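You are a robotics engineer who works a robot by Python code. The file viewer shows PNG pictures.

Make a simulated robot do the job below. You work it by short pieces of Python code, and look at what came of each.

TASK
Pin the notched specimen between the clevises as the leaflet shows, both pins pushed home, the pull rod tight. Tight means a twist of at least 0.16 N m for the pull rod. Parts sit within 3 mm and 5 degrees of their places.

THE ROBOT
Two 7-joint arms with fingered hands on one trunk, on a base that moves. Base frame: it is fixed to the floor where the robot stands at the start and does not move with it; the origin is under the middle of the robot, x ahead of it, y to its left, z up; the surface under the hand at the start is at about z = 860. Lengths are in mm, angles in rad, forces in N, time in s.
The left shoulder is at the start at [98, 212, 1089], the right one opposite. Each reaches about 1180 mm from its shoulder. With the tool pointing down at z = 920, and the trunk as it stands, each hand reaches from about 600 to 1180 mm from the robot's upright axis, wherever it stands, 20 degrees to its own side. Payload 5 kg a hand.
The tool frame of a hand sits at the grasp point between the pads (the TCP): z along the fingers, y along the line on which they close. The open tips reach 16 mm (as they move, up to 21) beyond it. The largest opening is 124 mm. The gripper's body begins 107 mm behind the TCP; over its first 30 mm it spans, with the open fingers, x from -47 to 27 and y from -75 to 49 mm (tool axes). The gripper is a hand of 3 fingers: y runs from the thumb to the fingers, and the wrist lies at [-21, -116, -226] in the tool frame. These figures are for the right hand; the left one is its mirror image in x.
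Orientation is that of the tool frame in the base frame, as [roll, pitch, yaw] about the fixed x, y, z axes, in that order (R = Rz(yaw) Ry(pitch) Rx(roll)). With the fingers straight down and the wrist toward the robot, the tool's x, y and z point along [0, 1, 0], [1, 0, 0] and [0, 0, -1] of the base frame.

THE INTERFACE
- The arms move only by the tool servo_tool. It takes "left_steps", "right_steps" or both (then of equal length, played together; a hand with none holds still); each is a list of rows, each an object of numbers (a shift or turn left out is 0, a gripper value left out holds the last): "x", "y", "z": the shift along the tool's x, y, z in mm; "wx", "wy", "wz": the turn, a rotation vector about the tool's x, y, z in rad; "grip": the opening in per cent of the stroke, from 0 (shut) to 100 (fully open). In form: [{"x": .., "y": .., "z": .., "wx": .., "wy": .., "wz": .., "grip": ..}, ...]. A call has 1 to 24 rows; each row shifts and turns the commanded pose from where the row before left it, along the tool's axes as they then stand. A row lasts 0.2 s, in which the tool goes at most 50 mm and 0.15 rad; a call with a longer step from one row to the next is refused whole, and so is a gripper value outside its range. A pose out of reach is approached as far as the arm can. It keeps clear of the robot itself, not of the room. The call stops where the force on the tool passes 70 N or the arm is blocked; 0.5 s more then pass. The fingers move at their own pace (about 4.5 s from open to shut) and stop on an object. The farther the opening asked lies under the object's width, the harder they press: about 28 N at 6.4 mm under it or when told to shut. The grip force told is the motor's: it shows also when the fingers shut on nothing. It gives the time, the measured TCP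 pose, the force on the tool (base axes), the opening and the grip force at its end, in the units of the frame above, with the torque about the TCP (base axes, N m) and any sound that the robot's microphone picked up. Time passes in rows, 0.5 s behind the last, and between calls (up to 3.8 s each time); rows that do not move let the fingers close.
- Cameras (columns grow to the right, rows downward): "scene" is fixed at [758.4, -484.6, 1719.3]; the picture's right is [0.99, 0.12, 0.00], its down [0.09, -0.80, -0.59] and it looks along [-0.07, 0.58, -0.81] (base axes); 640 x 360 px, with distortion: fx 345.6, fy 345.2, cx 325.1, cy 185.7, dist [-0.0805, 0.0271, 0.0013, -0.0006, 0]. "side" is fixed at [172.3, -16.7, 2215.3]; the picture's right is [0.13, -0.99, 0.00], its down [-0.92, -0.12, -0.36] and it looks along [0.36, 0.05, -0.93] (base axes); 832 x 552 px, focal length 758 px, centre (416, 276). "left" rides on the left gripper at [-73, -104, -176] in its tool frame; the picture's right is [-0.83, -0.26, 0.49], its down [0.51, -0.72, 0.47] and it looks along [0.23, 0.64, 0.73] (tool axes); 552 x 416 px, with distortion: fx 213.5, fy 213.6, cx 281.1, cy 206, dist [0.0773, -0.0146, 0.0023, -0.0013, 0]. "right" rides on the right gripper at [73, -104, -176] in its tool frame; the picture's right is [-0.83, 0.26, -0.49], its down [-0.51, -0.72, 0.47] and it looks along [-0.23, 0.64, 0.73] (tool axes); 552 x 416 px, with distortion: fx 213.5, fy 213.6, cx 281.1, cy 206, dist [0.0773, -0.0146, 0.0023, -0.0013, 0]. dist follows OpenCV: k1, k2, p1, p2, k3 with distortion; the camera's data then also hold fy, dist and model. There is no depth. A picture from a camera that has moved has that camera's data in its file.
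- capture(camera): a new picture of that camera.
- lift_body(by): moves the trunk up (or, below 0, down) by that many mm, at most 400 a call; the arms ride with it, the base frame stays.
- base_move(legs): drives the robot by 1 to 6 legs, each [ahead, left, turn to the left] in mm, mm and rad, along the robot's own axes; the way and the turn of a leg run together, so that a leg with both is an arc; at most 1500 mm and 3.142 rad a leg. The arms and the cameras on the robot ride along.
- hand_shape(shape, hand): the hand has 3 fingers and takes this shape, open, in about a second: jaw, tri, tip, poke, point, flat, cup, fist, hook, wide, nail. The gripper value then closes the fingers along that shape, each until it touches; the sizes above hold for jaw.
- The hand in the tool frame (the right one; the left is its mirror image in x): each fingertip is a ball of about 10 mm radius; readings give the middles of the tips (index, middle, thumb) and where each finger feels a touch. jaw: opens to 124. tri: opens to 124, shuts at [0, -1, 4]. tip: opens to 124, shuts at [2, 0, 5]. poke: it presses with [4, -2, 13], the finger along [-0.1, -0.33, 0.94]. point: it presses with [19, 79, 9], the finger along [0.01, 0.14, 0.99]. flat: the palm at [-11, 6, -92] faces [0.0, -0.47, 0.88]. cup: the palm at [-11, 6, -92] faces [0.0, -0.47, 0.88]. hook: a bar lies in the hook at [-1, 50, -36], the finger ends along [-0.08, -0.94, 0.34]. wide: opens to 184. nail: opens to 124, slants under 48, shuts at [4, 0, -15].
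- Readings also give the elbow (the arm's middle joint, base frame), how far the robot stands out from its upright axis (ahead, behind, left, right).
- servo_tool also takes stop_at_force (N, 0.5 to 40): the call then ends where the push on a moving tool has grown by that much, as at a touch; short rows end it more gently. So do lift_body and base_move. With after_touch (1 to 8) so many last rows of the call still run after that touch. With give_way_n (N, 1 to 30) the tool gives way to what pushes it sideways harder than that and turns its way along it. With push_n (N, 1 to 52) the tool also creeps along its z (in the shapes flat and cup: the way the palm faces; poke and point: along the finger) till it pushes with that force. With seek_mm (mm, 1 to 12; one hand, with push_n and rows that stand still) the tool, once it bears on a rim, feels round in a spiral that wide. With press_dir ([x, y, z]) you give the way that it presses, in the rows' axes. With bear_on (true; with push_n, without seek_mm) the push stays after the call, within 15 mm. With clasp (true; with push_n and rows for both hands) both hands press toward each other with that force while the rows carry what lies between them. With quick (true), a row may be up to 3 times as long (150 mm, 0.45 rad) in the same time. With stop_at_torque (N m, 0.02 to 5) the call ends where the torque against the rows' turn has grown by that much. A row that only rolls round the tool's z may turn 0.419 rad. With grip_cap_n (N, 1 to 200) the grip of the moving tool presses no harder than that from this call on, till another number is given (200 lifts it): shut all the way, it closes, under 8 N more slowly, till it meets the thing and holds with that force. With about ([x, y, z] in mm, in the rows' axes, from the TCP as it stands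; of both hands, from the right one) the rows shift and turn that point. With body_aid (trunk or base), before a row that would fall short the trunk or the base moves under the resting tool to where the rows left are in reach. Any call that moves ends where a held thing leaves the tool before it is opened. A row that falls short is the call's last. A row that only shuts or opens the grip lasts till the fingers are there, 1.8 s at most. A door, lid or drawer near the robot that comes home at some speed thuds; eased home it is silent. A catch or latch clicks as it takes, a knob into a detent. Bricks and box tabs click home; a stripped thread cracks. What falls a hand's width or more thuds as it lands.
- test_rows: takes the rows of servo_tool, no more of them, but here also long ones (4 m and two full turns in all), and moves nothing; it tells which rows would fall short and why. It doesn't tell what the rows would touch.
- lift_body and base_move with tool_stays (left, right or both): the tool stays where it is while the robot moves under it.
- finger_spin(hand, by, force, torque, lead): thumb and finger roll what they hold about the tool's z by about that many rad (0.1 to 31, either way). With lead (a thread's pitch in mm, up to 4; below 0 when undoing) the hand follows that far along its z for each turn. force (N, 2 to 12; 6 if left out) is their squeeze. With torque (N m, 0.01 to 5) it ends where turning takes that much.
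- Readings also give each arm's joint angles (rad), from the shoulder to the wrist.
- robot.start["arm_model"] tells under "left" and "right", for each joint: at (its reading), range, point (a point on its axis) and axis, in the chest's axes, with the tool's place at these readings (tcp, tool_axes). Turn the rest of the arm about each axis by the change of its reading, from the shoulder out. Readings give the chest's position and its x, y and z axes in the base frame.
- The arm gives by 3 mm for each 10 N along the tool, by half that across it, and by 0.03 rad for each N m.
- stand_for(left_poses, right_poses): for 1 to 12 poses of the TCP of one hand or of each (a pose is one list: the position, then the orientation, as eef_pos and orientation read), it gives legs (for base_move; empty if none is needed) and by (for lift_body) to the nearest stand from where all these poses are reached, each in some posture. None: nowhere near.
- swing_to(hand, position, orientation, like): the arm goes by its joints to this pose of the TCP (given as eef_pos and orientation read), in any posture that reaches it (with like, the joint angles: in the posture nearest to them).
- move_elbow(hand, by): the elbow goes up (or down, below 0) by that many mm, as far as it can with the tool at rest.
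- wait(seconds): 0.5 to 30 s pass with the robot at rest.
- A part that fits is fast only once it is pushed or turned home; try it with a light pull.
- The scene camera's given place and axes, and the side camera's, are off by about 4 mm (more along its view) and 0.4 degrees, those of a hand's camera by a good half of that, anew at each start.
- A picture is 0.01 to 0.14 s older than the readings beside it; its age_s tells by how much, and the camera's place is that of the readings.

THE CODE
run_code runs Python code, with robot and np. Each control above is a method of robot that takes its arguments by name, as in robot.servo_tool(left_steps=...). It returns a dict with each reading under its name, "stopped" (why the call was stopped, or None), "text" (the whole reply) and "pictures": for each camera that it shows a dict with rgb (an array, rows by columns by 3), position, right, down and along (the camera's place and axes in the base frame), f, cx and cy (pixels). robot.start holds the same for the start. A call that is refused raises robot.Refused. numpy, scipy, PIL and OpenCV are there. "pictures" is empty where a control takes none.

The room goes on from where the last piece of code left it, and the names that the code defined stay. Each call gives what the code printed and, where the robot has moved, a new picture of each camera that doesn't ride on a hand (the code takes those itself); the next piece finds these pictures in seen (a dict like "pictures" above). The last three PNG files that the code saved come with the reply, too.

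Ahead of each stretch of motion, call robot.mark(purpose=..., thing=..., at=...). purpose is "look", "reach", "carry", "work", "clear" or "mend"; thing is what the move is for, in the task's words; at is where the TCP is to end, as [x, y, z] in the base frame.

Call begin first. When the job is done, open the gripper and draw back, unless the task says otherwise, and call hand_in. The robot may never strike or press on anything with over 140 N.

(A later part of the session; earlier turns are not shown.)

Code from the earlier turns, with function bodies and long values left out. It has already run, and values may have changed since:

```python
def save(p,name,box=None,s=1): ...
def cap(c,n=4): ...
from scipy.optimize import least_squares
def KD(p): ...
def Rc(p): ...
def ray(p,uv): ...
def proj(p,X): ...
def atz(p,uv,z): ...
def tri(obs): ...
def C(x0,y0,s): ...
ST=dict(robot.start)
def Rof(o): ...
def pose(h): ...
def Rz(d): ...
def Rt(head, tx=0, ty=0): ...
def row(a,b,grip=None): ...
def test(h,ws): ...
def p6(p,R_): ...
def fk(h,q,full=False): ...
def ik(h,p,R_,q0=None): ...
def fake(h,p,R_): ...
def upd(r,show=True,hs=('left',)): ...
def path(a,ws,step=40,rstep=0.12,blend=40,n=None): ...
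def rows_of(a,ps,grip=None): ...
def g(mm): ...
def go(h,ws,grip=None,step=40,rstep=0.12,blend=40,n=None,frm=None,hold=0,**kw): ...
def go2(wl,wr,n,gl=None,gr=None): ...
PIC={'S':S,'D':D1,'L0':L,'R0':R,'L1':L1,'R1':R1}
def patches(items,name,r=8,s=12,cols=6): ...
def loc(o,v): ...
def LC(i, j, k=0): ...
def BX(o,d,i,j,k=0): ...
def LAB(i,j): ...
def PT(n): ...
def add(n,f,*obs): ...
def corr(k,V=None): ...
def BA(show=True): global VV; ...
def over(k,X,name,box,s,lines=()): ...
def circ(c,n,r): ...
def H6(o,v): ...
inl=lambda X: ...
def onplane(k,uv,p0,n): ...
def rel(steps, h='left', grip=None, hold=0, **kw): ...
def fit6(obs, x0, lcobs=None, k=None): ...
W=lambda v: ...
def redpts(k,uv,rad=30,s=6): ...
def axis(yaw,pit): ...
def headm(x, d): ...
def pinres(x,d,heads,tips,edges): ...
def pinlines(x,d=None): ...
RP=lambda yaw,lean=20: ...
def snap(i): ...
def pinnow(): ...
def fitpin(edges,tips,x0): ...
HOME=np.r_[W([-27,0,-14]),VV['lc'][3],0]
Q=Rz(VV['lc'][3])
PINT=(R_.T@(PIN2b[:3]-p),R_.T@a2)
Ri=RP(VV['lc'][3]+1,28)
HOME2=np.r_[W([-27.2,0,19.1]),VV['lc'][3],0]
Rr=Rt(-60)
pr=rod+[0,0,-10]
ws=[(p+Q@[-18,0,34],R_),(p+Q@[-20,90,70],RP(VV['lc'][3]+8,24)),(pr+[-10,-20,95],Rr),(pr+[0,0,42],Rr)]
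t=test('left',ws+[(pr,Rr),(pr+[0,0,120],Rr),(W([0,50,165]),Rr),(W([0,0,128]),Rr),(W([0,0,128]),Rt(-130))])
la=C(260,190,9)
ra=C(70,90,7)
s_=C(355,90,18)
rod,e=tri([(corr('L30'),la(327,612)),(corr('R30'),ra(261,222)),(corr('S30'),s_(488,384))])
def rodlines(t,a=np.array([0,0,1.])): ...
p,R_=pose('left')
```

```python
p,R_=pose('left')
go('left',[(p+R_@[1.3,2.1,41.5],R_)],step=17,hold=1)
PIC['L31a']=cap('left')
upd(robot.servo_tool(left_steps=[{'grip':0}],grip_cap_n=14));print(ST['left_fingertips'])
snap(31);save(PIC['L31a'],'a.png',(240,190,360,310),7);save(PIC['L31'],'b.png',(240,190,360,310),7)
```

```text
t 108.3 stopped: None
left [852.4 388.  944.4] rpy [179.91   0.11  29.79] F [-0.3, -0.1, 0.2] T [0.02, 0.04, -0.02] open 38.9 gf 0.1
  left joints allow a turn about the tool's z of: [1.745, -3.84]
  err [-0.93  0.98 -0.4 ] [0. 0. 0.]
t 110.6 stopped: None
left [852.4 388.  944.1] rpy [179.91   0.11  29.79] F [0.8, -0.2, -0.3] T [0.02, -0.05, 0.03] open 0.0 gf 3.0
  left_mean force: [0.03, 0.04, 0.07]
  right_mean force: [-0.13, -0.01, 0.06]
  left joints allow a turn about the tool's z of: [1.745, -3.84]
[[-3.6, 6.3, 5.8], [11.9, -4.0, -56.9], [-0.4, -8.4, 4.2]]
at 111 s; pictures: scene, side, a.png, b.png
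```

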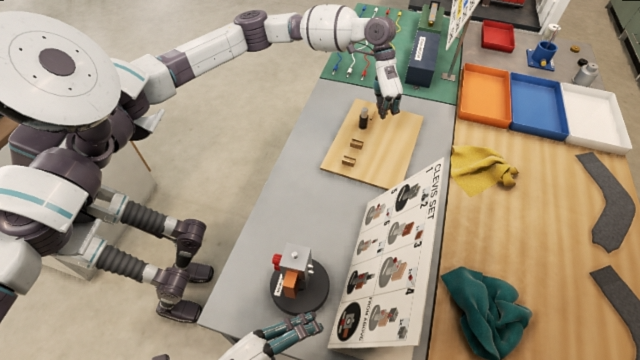

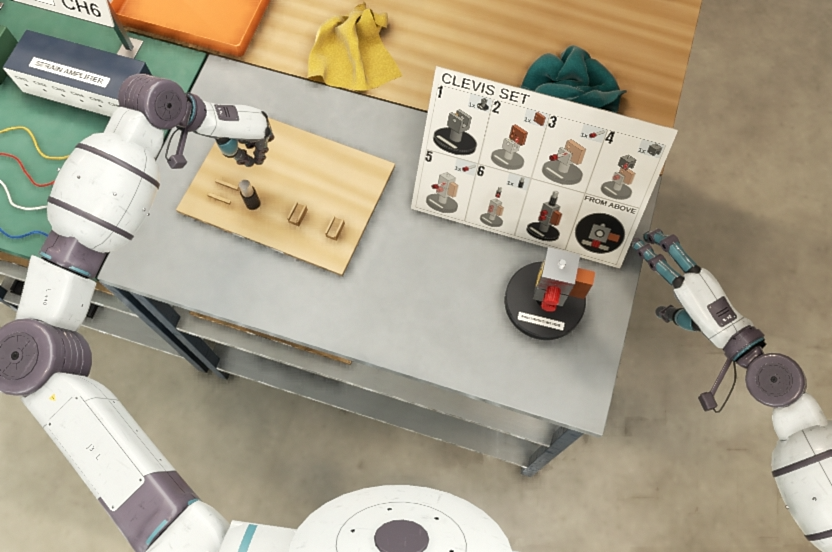

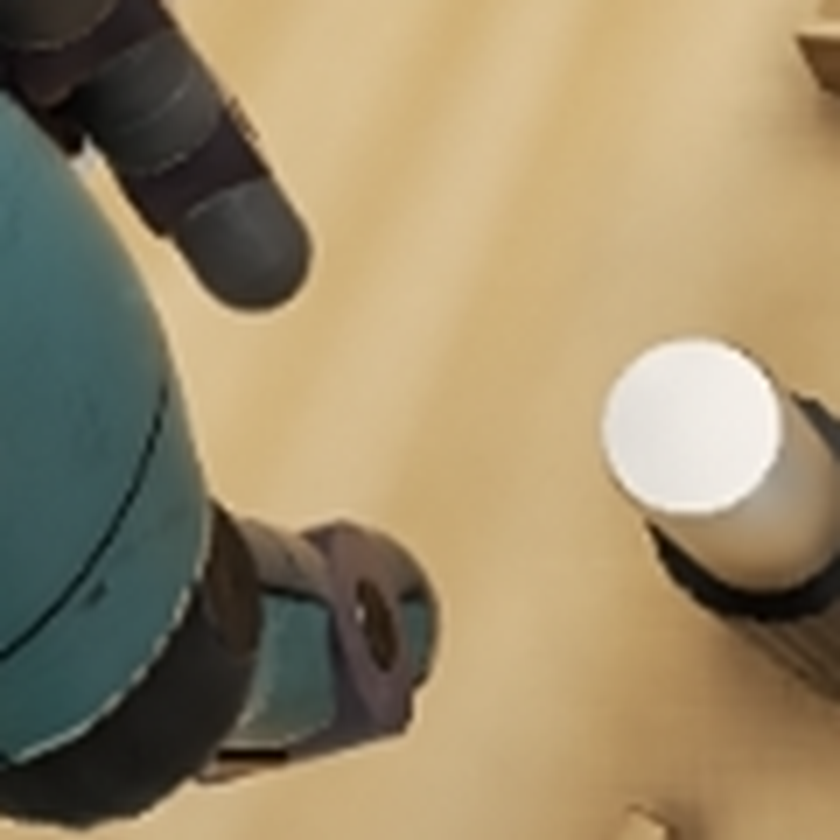

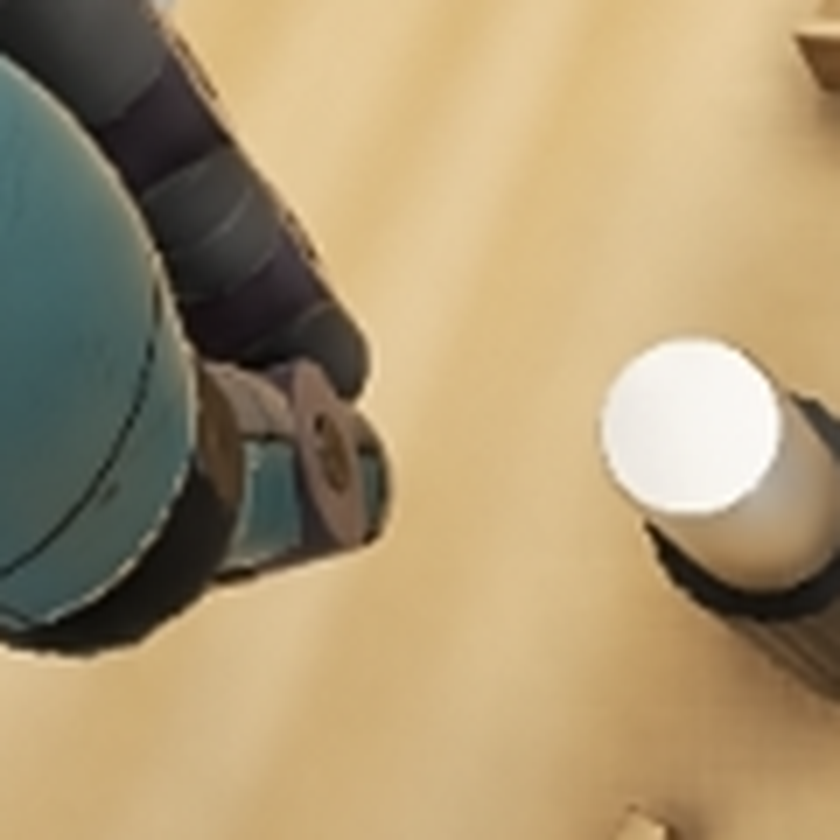

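```python
la=C(240,190,7)
rod=atz(corr('L31'),la(690,426),954.5);print(rod,atz(corr('L31a'),la(691,426),954.5))
p,R_=pose('left');print(R_.T@(rod-p),R_.T@(PIC['L31']['position']-p))
def rodlines(t,a=np.array([0,0,1.])): return [circ(t,a,10.5),circ(t-a*30,a,11),circ(t-a*30,a,14.5),circ(t-a*80,a,14)]
over('L31',[],'a.png',(300,205,420,325),8,rodlines(rod));u=proj(corr('R31'),rod-[0,0,40])[0].astype(int);over('R31',[],'b.png',(u[0]-30,u[1]-30,u[0]+30,u[1]+30),14,rodlines(rod));over('S31',[],'c.png',(340,90,400,145),15,rodlines(rod))
```

```text
[793.94 390.82 954.5 ] [793.89 390.69 954.5 ]
[-49.35 -31.48 -10.35] [ -72.64 -103.1  -176.02]
at 111 s; pictures: a.png, b.png, c.png
```

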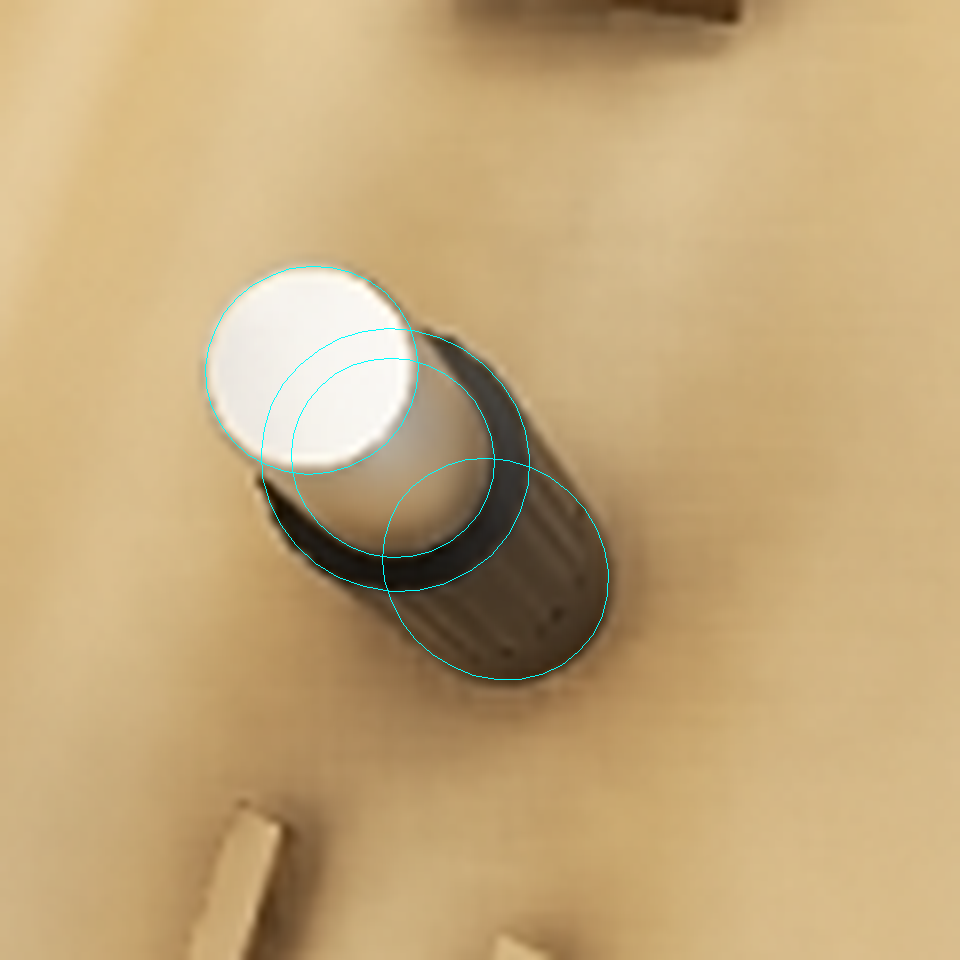

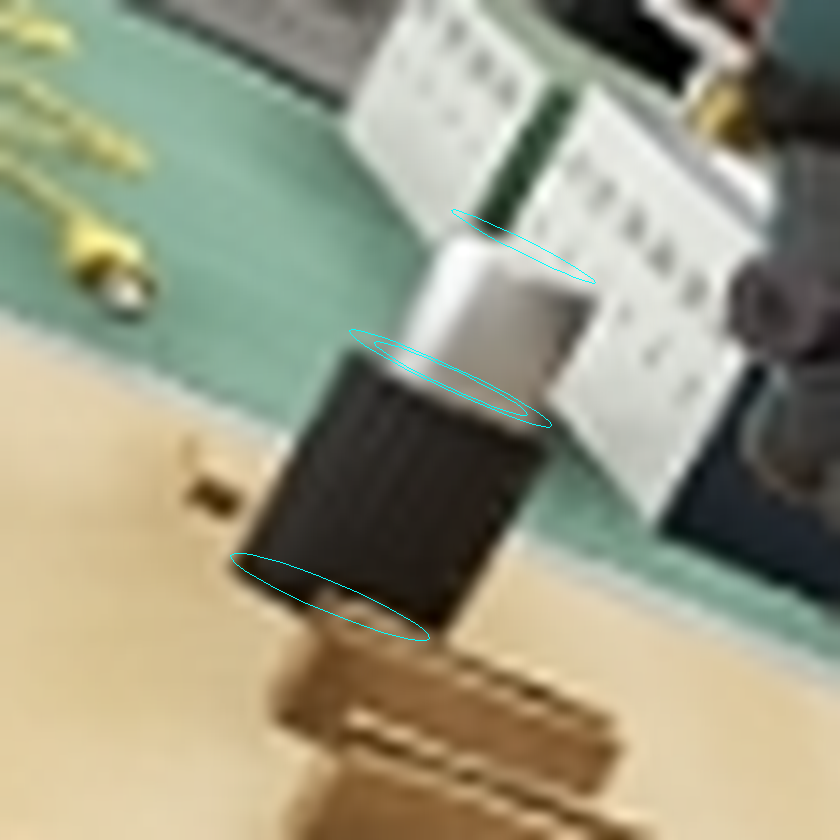

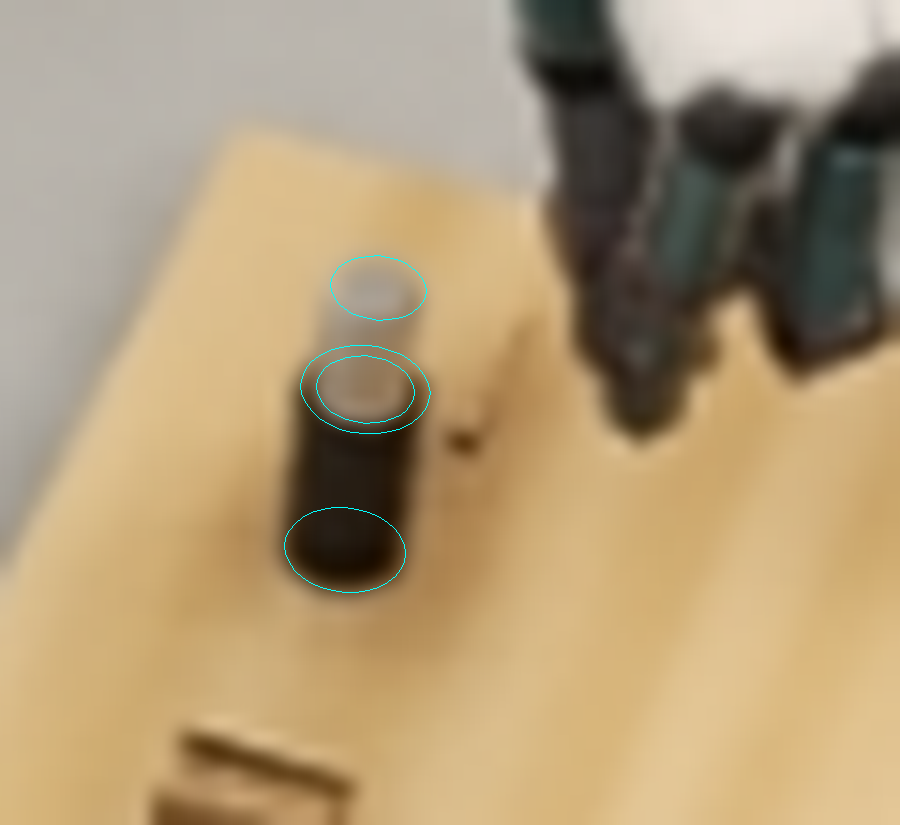

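```python
pr=rod-R_@[-1.2,-1,-10.3]
robot.mark(purpose='mend',thing='pull rod',at=list(pr))
go('left',[(p+[-8,0,34],R_),(pr+[0,0,38],R_),(pr,R_)],grip=g(40),step=15,blend=14,hold=1)
snap(32);p,R_=pose('left');T=[p+R_@f for f in ST['left_fingertips']]
over('L32',T,'a.png',(240,190,360,310),8,rodlines(rod));print(R_.T@(rod-p),R_.T@(PIC['L32']['position']-p))
```

```text
t 113.0 stopped: None
left [795.6 390.5 944.4] rpy [-179.68    0.4    29.79] F [0.0, -0.4, -0.5] T [0.01, 0.01, 0.0] open 39.2 gf 0.1
  left joints allow a turn about the tool's z of: [2.269, -3.665]
  err [ 0.13 -0.02  0.2 ] [ 0.21  0.45 -0.  ]
[ -1.35  -1.16 -10.08] [ -72.64 -103.28 -175.12]
at 113 s; pictures: scene, side, a.png
```

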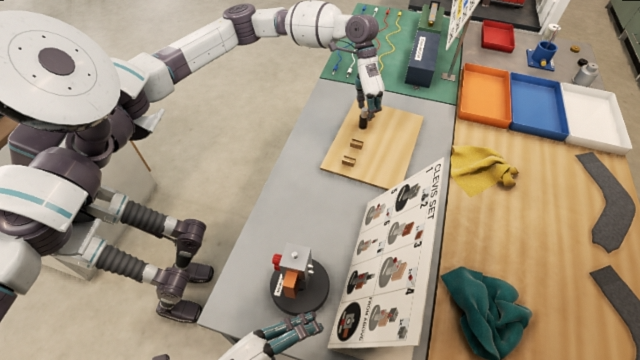

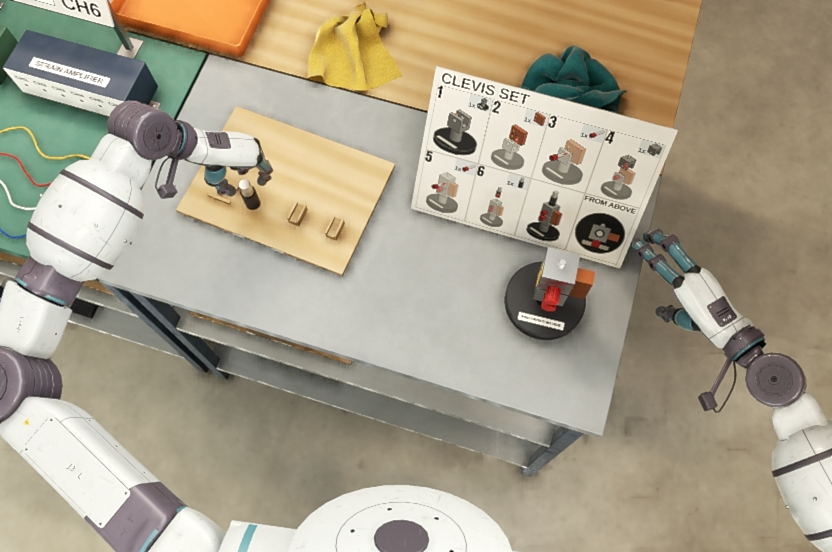

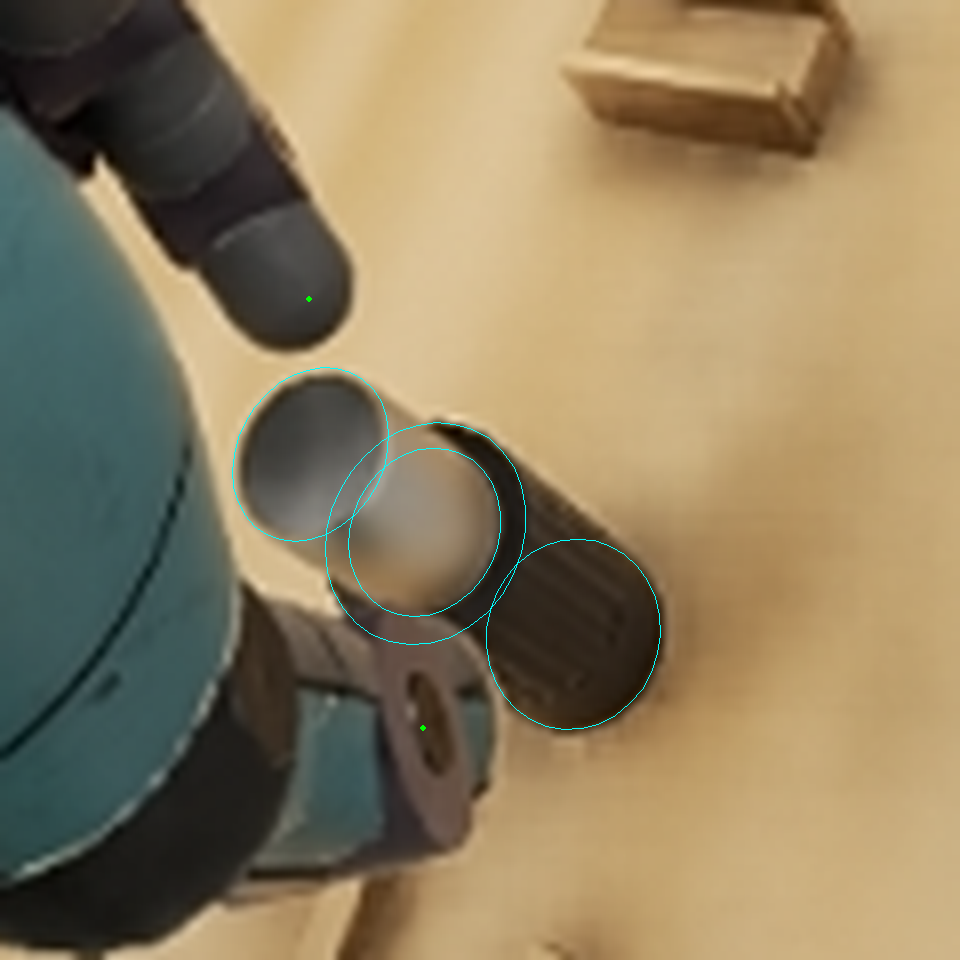

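```python
upd(robot.servo_tool(left_steps=[{'grip':0}],grip_cap_n=14));print(ST['left_fingertips'])
snap(33);over('L33',[],'a.png',(240,190,360,310),8,rodlines(rod))
p,R_=pose('left');RODT=R_.T@(rod-p)
ft=np.array(ST['left_fingertips'])
if 14<ST['left_opening']<24 and abs(ft[0,0]-ft[2,0])<4.5:
    robot.mark(purpose='carry',thing='pull rod',at=list(W([0,0,58.8+80+8])-Rr@RODT))
    go('left',[(p+[0,0,25],R_)],step=10,hold=2);print(ST['left_fingertips'])
    snap(34);p,R_=pose('left');over('L34',[],'b.png',(240,190,360,310),8,rodlines(p+R_@RODT))
```

```text
t 114.7 stopped: None
left [795.8 390.1 944.7] rpy [-179.97    0.4    29.85] F [-0.2, -0.7, 0.2] T [0.01, 0.01, -0.01] open 15.4 gf 14.0
  left_mean force: [-0.12, -0.23, 0.25]
  left_touch: [[-4.0, 8.3, 4.7], -, [-0.7, -14.6, 3.6]]
  right_mean force: [-0.06, 0.15, -0.03]
  left joints allow a turn about the tool's z of: [2.269, -3.665]
[[-3.1, 14.5, 5.4], [11.7, -4.8, -62.7], [-0.3, -21.2, 3.0]]
t 116.1 stopped: None
left [796.3 389.8 969.7] rpy [-179.97    0.4    29.85] F [0.1, 0.3, -2.8] T [0.0, 0.0, 0.01] open 14.6 gf 13.6
  left_mean force: [-0.17, -0.79, -3.67]
  left_touch: [[-3.0, 8.1, 5.1], -, [0.2, -13.4, 3.1]]
  right_mean force: [0.15, -0.09, 0.06]
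  left joints allow a turn about the tool's z of: [2.269, -3.665]
  err [ 0.5 -0.3  0. ] [-0.  0.  0.]
[[-3.1, 14.5, 5.4], [12.2, -4.1, -71.3], [1.1, -21.0, 3.2]]
at 116 s; pictures: scene, side, a.png, b.png
```

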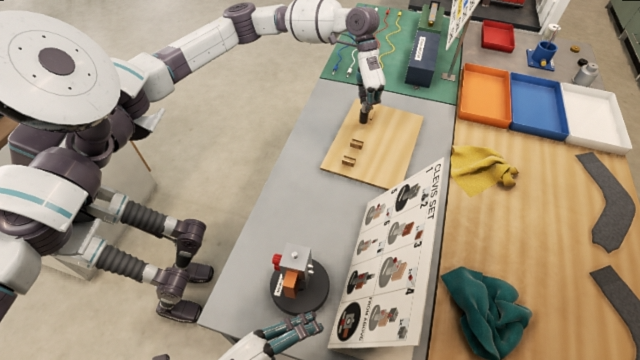

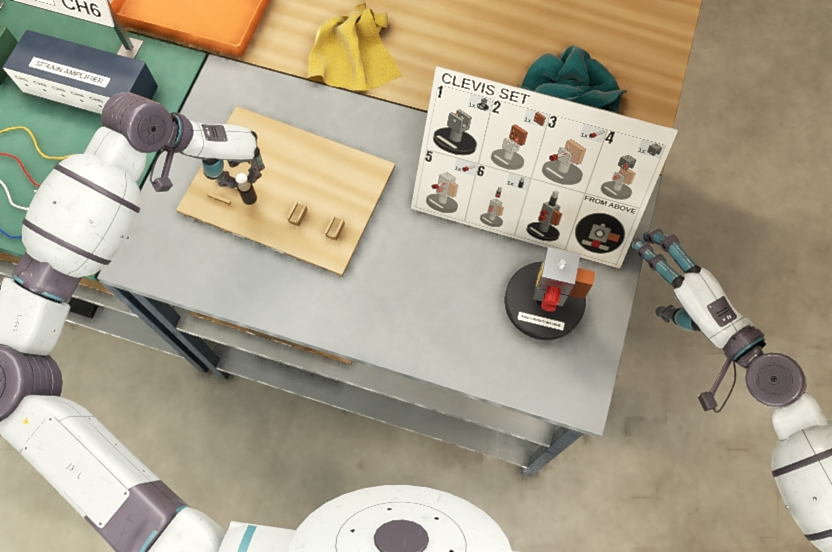

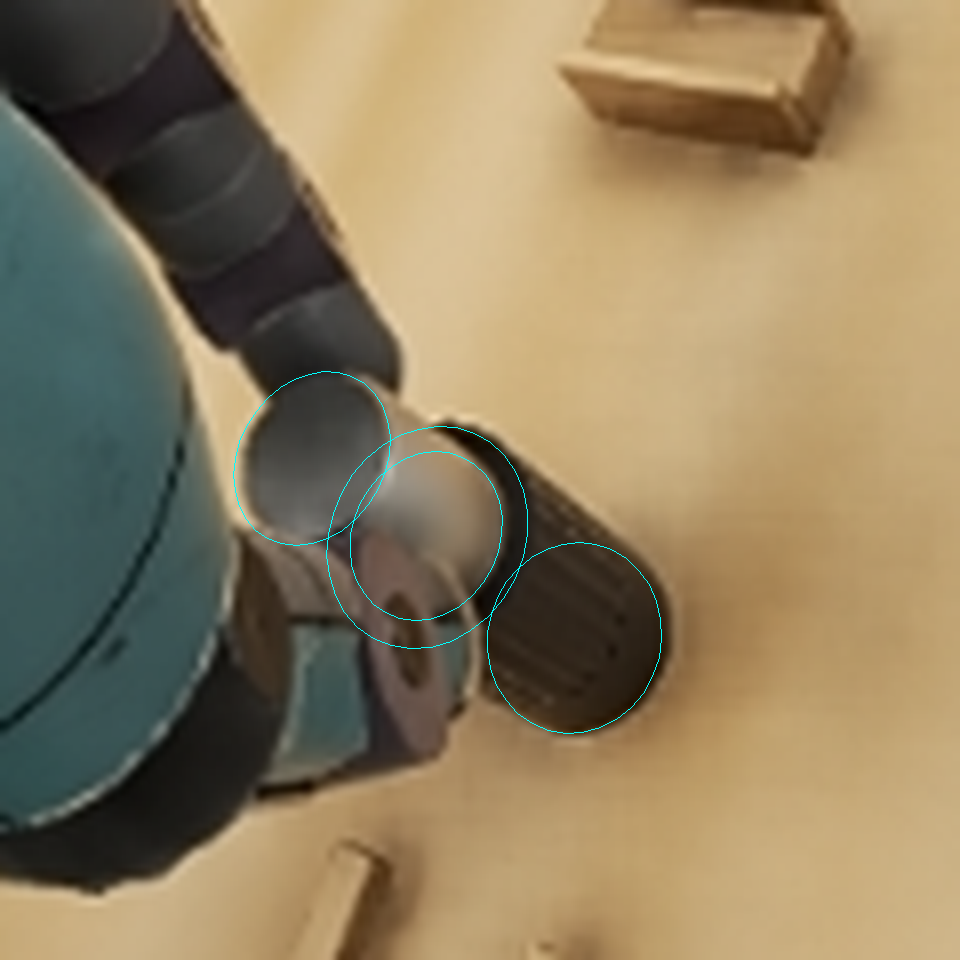

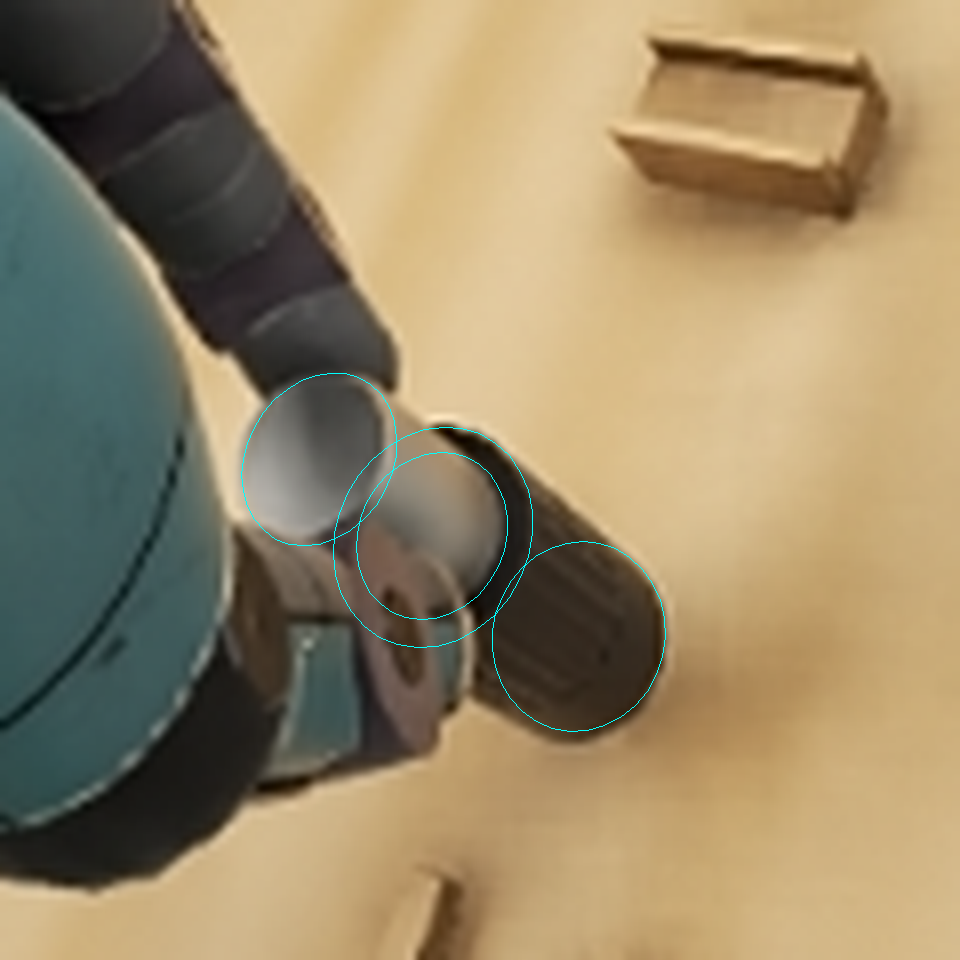

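```python
p,R_=pose('left');hov=W([0,0,73.3+80+12])-Rr@RODT
ws=[(p+[-5,-15,60],Rr),(hov+[12,70,22],Rr),(hov+[0,0,22],Rr),(hov,Rr)]
t=test('left',ws)
if 'every row' in t['text']:
    go('left',ws,step=32,blend=60)
    upd(robot.wait(seconds=.5));print(ST['left_fingertips'])
    snap(35);p,R_=pose('left');rl=rodlines(p+R_@RODT);SL=[circ(W([0,0,73.3]),[0,0,1],5),circ(W([0,0,58.8]),[0,0,1],6)]
    over('L35',[],'a.png',(255,215,375,335),9,SL);over('R35',[],'b.png',(155,45,275,165),9,SL);over('S35',[],'c.png',(260,220,330,290),14,SL)
```

```text
every row is in reach
left fingertips at the last pose, as now bent (base frame): [[675.0, -209.0, 1139.0], [678.0, -185.0, 1215.0], [660.0, -176.0, 1141.0]]
t 121.3 stopped: None
left [ 669.1 -194.3 1145. ] rpy [179.97  -0.17  30.31] F [-0.2, -0.2, -3.8] T [0.02, -0.01, 0.0] open 13.6 gf 13.9
  left_touch: [[-3.4, 8.0, 6.4], -, [-1.3, -14.1, 4.1]]
  left joints allow a turn about the tool's z of: [2.094, -2.443]
  err [ 0.37 -0.22 -1.49] [ 0.06 -0.17  0.31]
t 121.8 stopped: None
left [ 669.5 -193.7 1145.7] rpy [179.97  -0.17  30.31] F [-0.6, -1.2, -3.2] T [0.02, 0.0, -0.02] open 13.6 gf 13.8
  left_mean force: [0.15, -0.01, -3.12]
  left_touch: [[-2.6, 8.4, 5.9], -, [-1.3, -13.3, 4.4]]
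  right_mean force: [0.15, 0.48, 0.04]
[[-1.5, 15.3, 5.8], [11.2, -2.9, -71.4], [-0.7, -20.3, 2.8]]
at 122 s; pictures: scene, side, a.png, b.png, c.png
```

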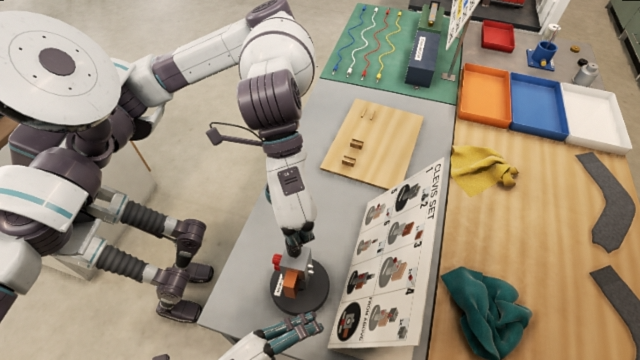

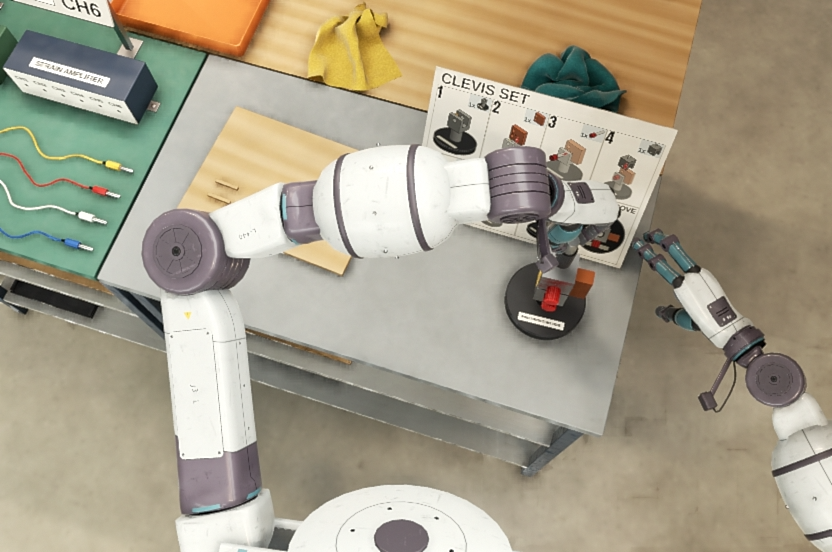

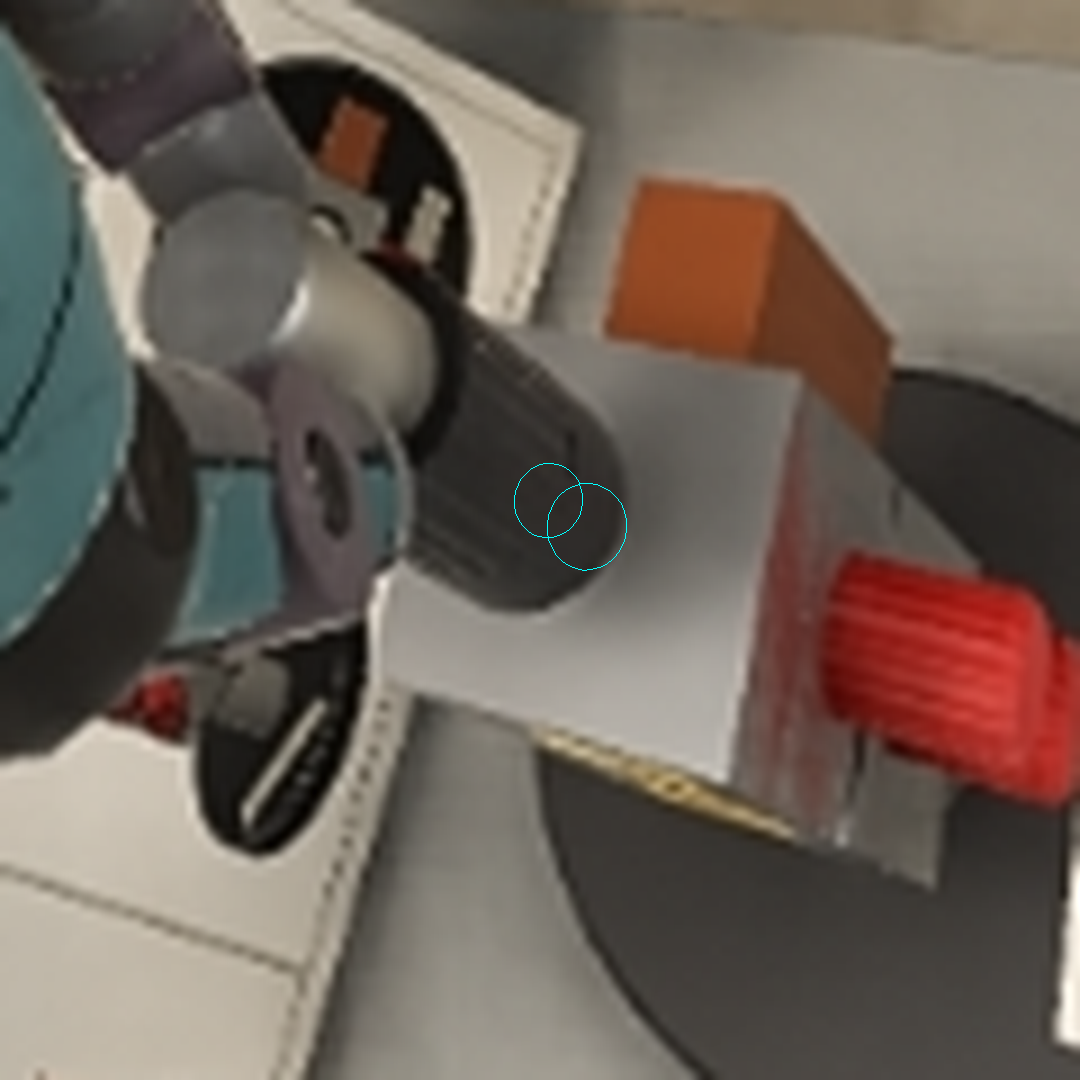

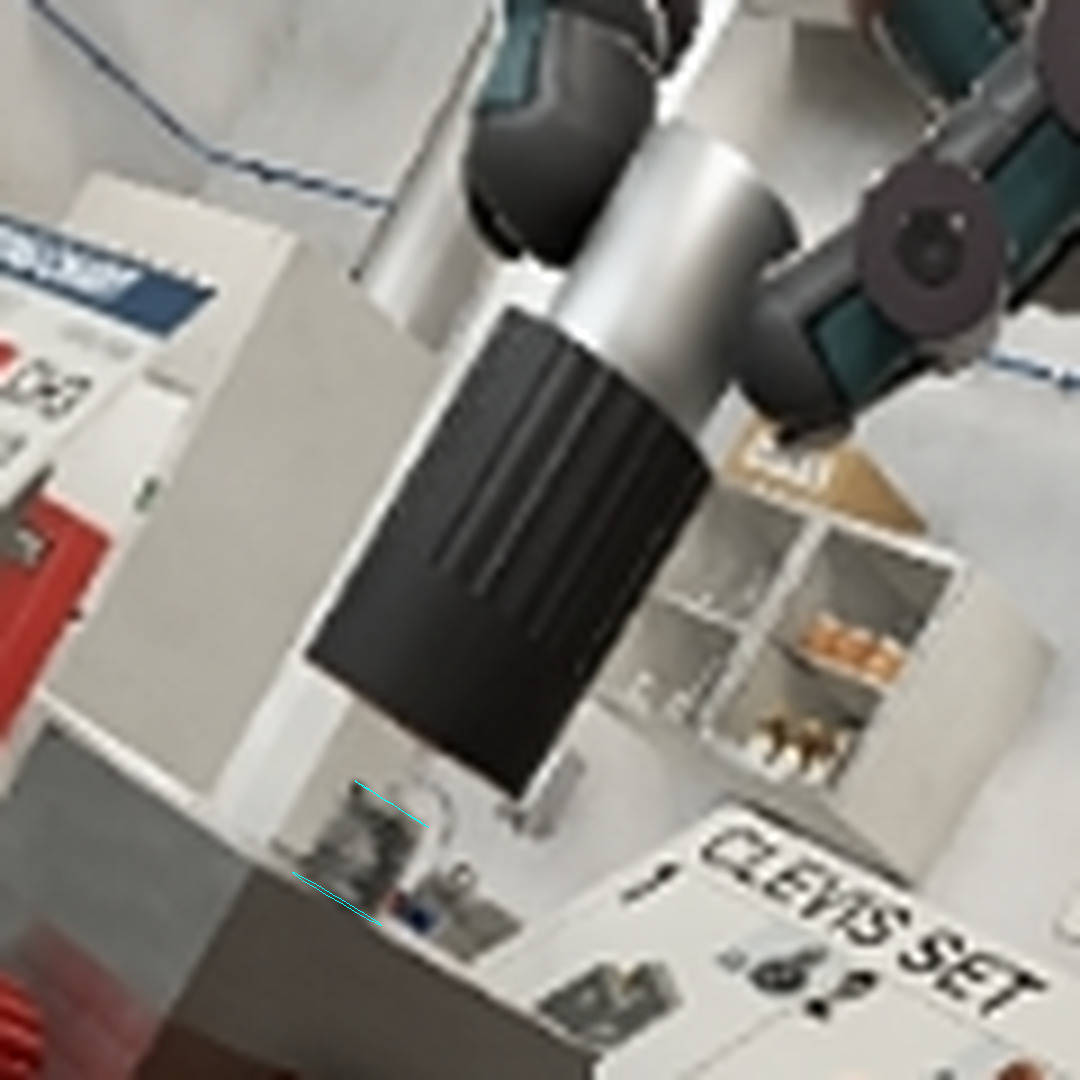

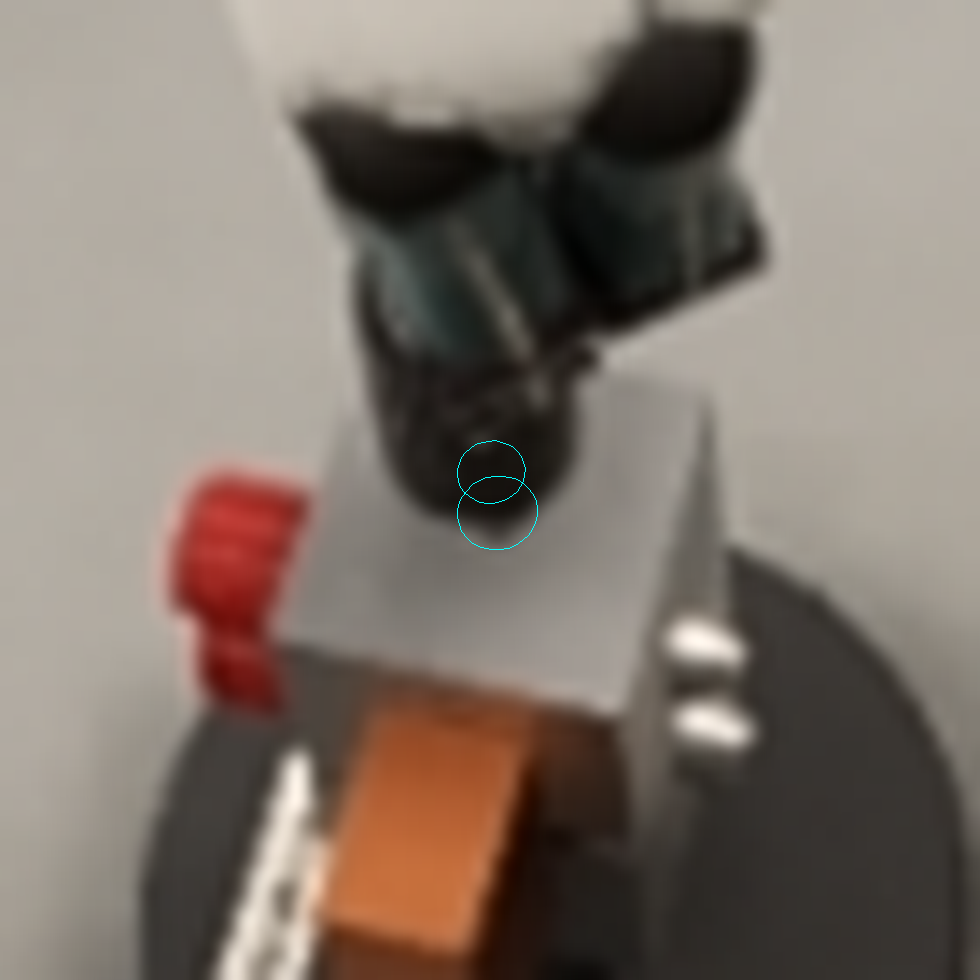

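```python
la=C(255,215,9);ra=C(155,45,9);s_=C(260,220,14)
FU=fit6([([-27,-27,0],[('L35',la(805,373)),('R2',ra(256,869)),('S',s_(266,637))]),([-27,27,0],[('L35',la(727,787)),('R2',ra(48,724))]),([27,-27,0],[('S',s_(621,711))]),([27,27,0],[('S',s_(706,392))])],np.r_[W([0,0,58.8]),0,0,0],[(LC(-2,1,1),la(935,890)),(lambda V:W([-12.3,-60,38.6]),la(780,192)),(lambda V:W([11.7,-60,38.6]),la(641,177)),(PT('br'),la(587,126))],'L35')
STUD=FU([0,0,14.5]);print('stud',STUD)
def rodfit(edges,rims,cents,x0):
    def f(x):
        b=W(x[:3]);a=Q@np.array([x[3],x[4],80.]);a/=np.linalg.norm(a);r=[]
        for k,uv,ri in edges:
            o,v=ray(corr(k),uv);n=np.cross(v,a);r.append(abs(np.dot(o-b,n))/np.linalg.norm(n)-x[5+ri])
        for k,uv in rims: r.append(np.linalg.norm(onplane(k,uv,b,a)-b)-x[5])
        for k,uv,h in cents: r+=list(proj(corr(k),b+a*h)[0]-uv)
        return np.array(r)
    s=least_squares(f,np.r_[x0,0,0,14.5,11]);print('bottom',s.x[:3],'top offset',s.x[3:5],'r',s.x[5:],'res',s.fun);return s.x
xr=rodfit([('R2',ra(*u),0) for u in [(303,655),(518,800),(505,308),(716,473)]]+[('R2',ra(*u),1) for u in [(553,310),(697,440),(660,127),(797,258)]]+[('L35',la(*u),0) for u in [(470,307),(590,405),(420,567),(475,600)]],
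 [('L35',la(*u)) for u in [(626,490),(612,555),(570,597),(520,611),(615,440)]]+[('S',s_(*u)) for u in [(387,460),(578,440),(430,512),(555,495)]],[('R2',ra(411,728),0),('L35',la(226,283),80),('R2',ra(610,388),50)],[0,0,82])
```

```text
pos [-0.22 -0.23 59.89] rot [-0.03 -2.73  0.06] rms 0.2503129877582215 max 0.7073628329702615
stud [-0.91 -0.23 74.37]
bottom [-1.49  1.72 83.06] top offset [ 0.96 -1.91] r [14.7  10.39] res [-0.1   0.11 -0.    0.22 -0.19  0.63 -0.37 -0.07 -0.11  0.39 -0.06 -0.08 -0.05  0.28  0.12  0.    0.1  -0.52 -0.32 -0.33  0.36  0.21  0.19 -0.47 -0.44  0.19
  0.77]
at 122 s; pictures: none, as the robot has not moved
```

```python
rel([(.25,-.1,-2,-.9,-.45,0),(.1,-.05,-2.5,-.45,-.22,0),(0,0,-2),(0,0,-2)]+[(0,0,-1.2)]*12,stop_at_force=4)
upd(robot.wait(seconds=.5));print(ST['left_fingertips'])
snap(36);RL=lambda zb:rodlines(W([-.3,-.1,zb+80]))
over('L36',[],'a.png',(255,215,375,335),9,SL);over('R36',[],'b.png',(155,45,275,165),9,SL)
```

```text
t 125.3 stopped: stopped in row 15 (left hand): the force on the tool changed by as much as was asked; the commanded pose now lies on the row's line, as far along as the tool got
left [ 668.6 -193.4 1127. ] rpy [178.53  -0.11  30.31] F [-0.4, 1.0, -1.5] T [0.03, 0.02, -0.01] open 13.5 gf 13.7
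  left_touch: [[-3.5, 7.8, 5.8], -, [-0.6, -14.5, 4.0]]
  left joints allow a turn about the tool's z of: [2.443, -2.793]
  stopped in row 15 (left hand): the force on the tool changed by as much as was asked; the commanded pose now lies on the row's line, as far along as the tool got
  local [  1.78   0.22 136.02] moved [ -0.93   0.19 -18.7 ] Floc [-0.52  0.94 -1.5 ]
t 125.8 stopped: None
left [ 668.7 -193.4 1127. ] rpy [178.53  -0.11  30.31] F [0.3, -0.1, -1.2] T [0.02, 0.03, -0.01] open 13.5 gf 13.6
  left_mean force: [0.0, 0.22, -1.8]
  left_touch: [[-3.7, 7.6, 6.0], -, [-1.8, -14.2, 3.4]]
  right_mean force: [-0.14, -0.29, -0.03]
[[-1.5, 15.3, 5.8], [11.2, -2.9, -71.4], [-0.7, -20.3, 2.8]]
at 126 s; pictures: scene, side, a.png, b.png
```

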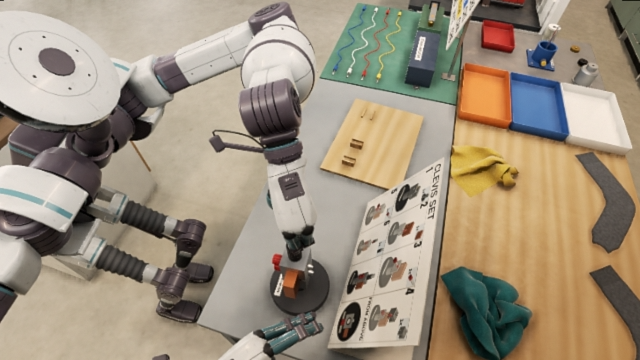

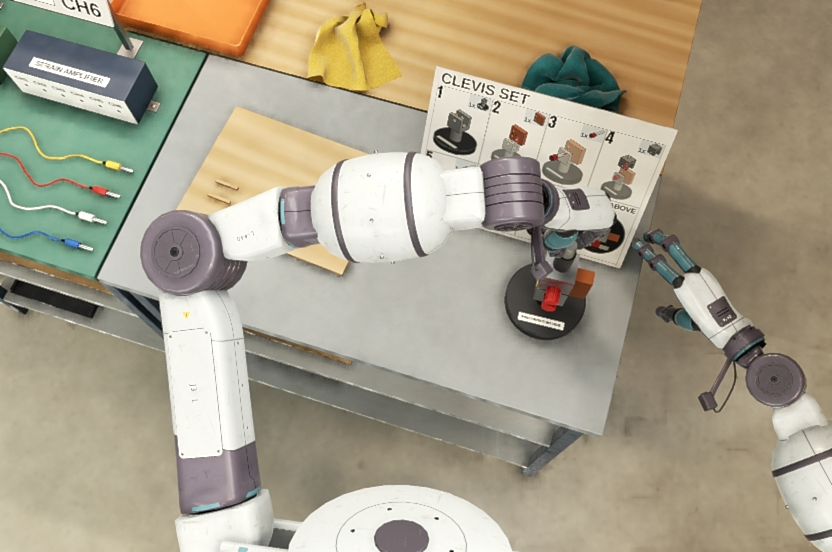

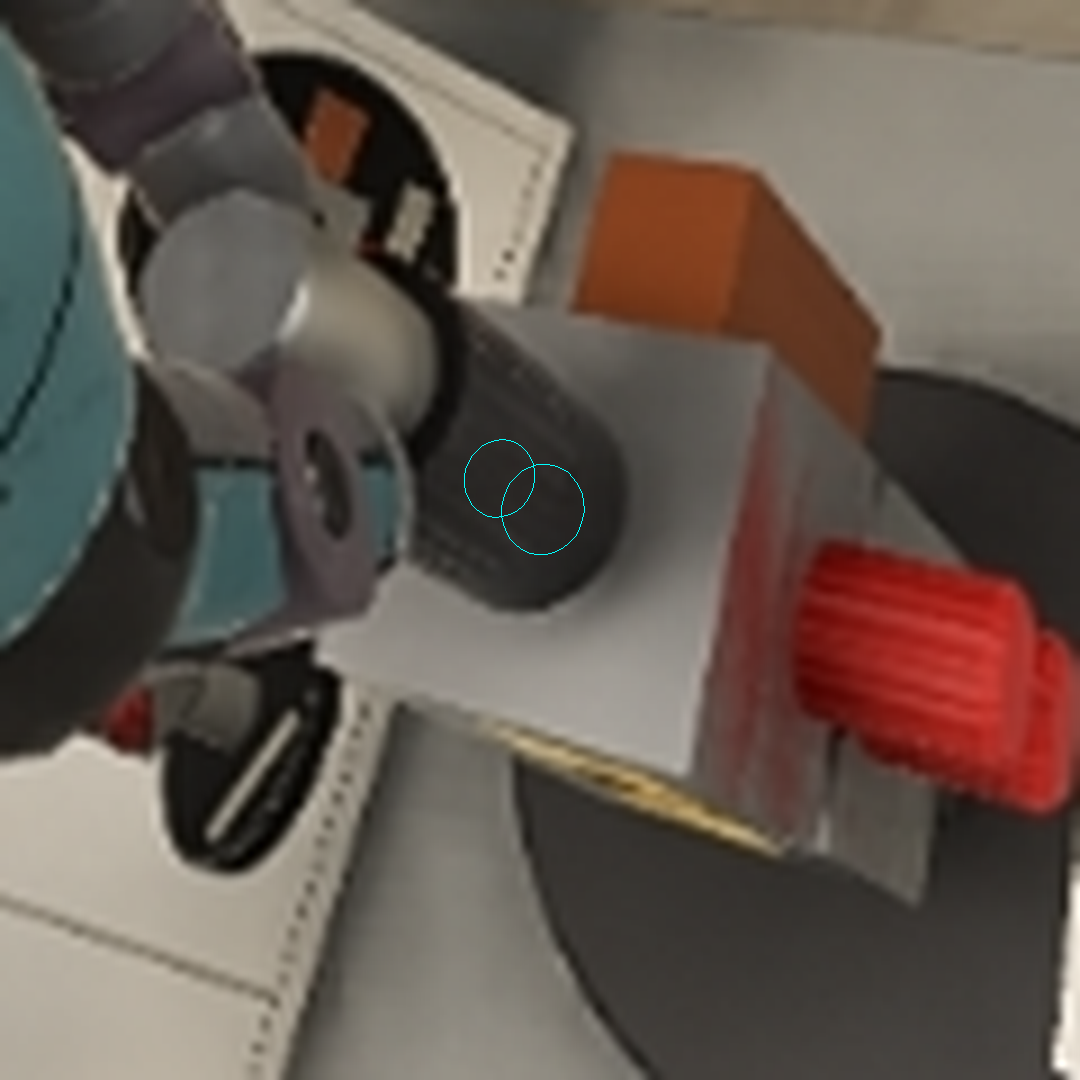

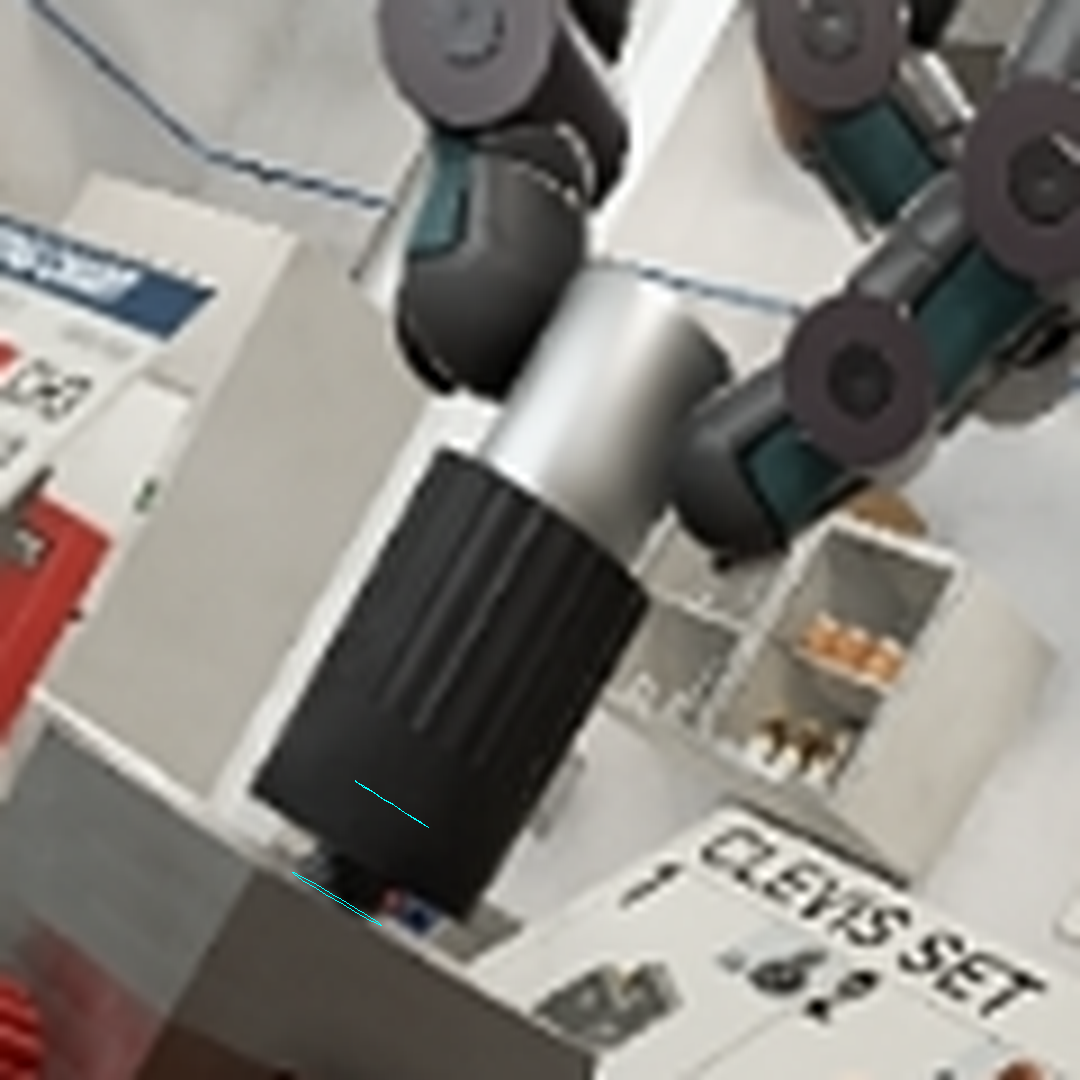

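```python
def gap(u1,u2):
    c=(np.array(ra(*u1))+np.array(ra(*u2)))/2;n=W([0,0,60])-corr('R2')['position'];n[2]=0;return inl(onplane('R2',c,W([0,0,60]),n))
print(gap((249,790),(466,922)))
robot.mark(purpose='work',thing='pull rod',at=list(pose('left')[0]-[0,0,5]))
r=upd(robot.finger_spin(hand='left',by=6.3,force=8,torque=0.2,lead=2.0));print(ST['left_fingertips'])
snap(37);over('L37',[],'a.png',(255,215,375,335),9,SL);over('R37',[],'b.png',(155,45,275,165),9,SL)
```

```text
[-0.43  0.27 65.08]
t 148.2 stopped: None
left [ 669.8 -195.  1124.4] rpy [178.53  -0.11  30.31] F [0.6, 0.2, -0.8] T [-0.03, 0.0, -0.03] open 21.7 gf 0.0
  fingers rolled: 6.266
  strokes: 11
[[-4.3, 20.1, 6.1], [12.1, -3.1, -61.8], [1.0, -24.9, 4.0]]
at 148 s; pictures: scene, side, a.png, b.png
```

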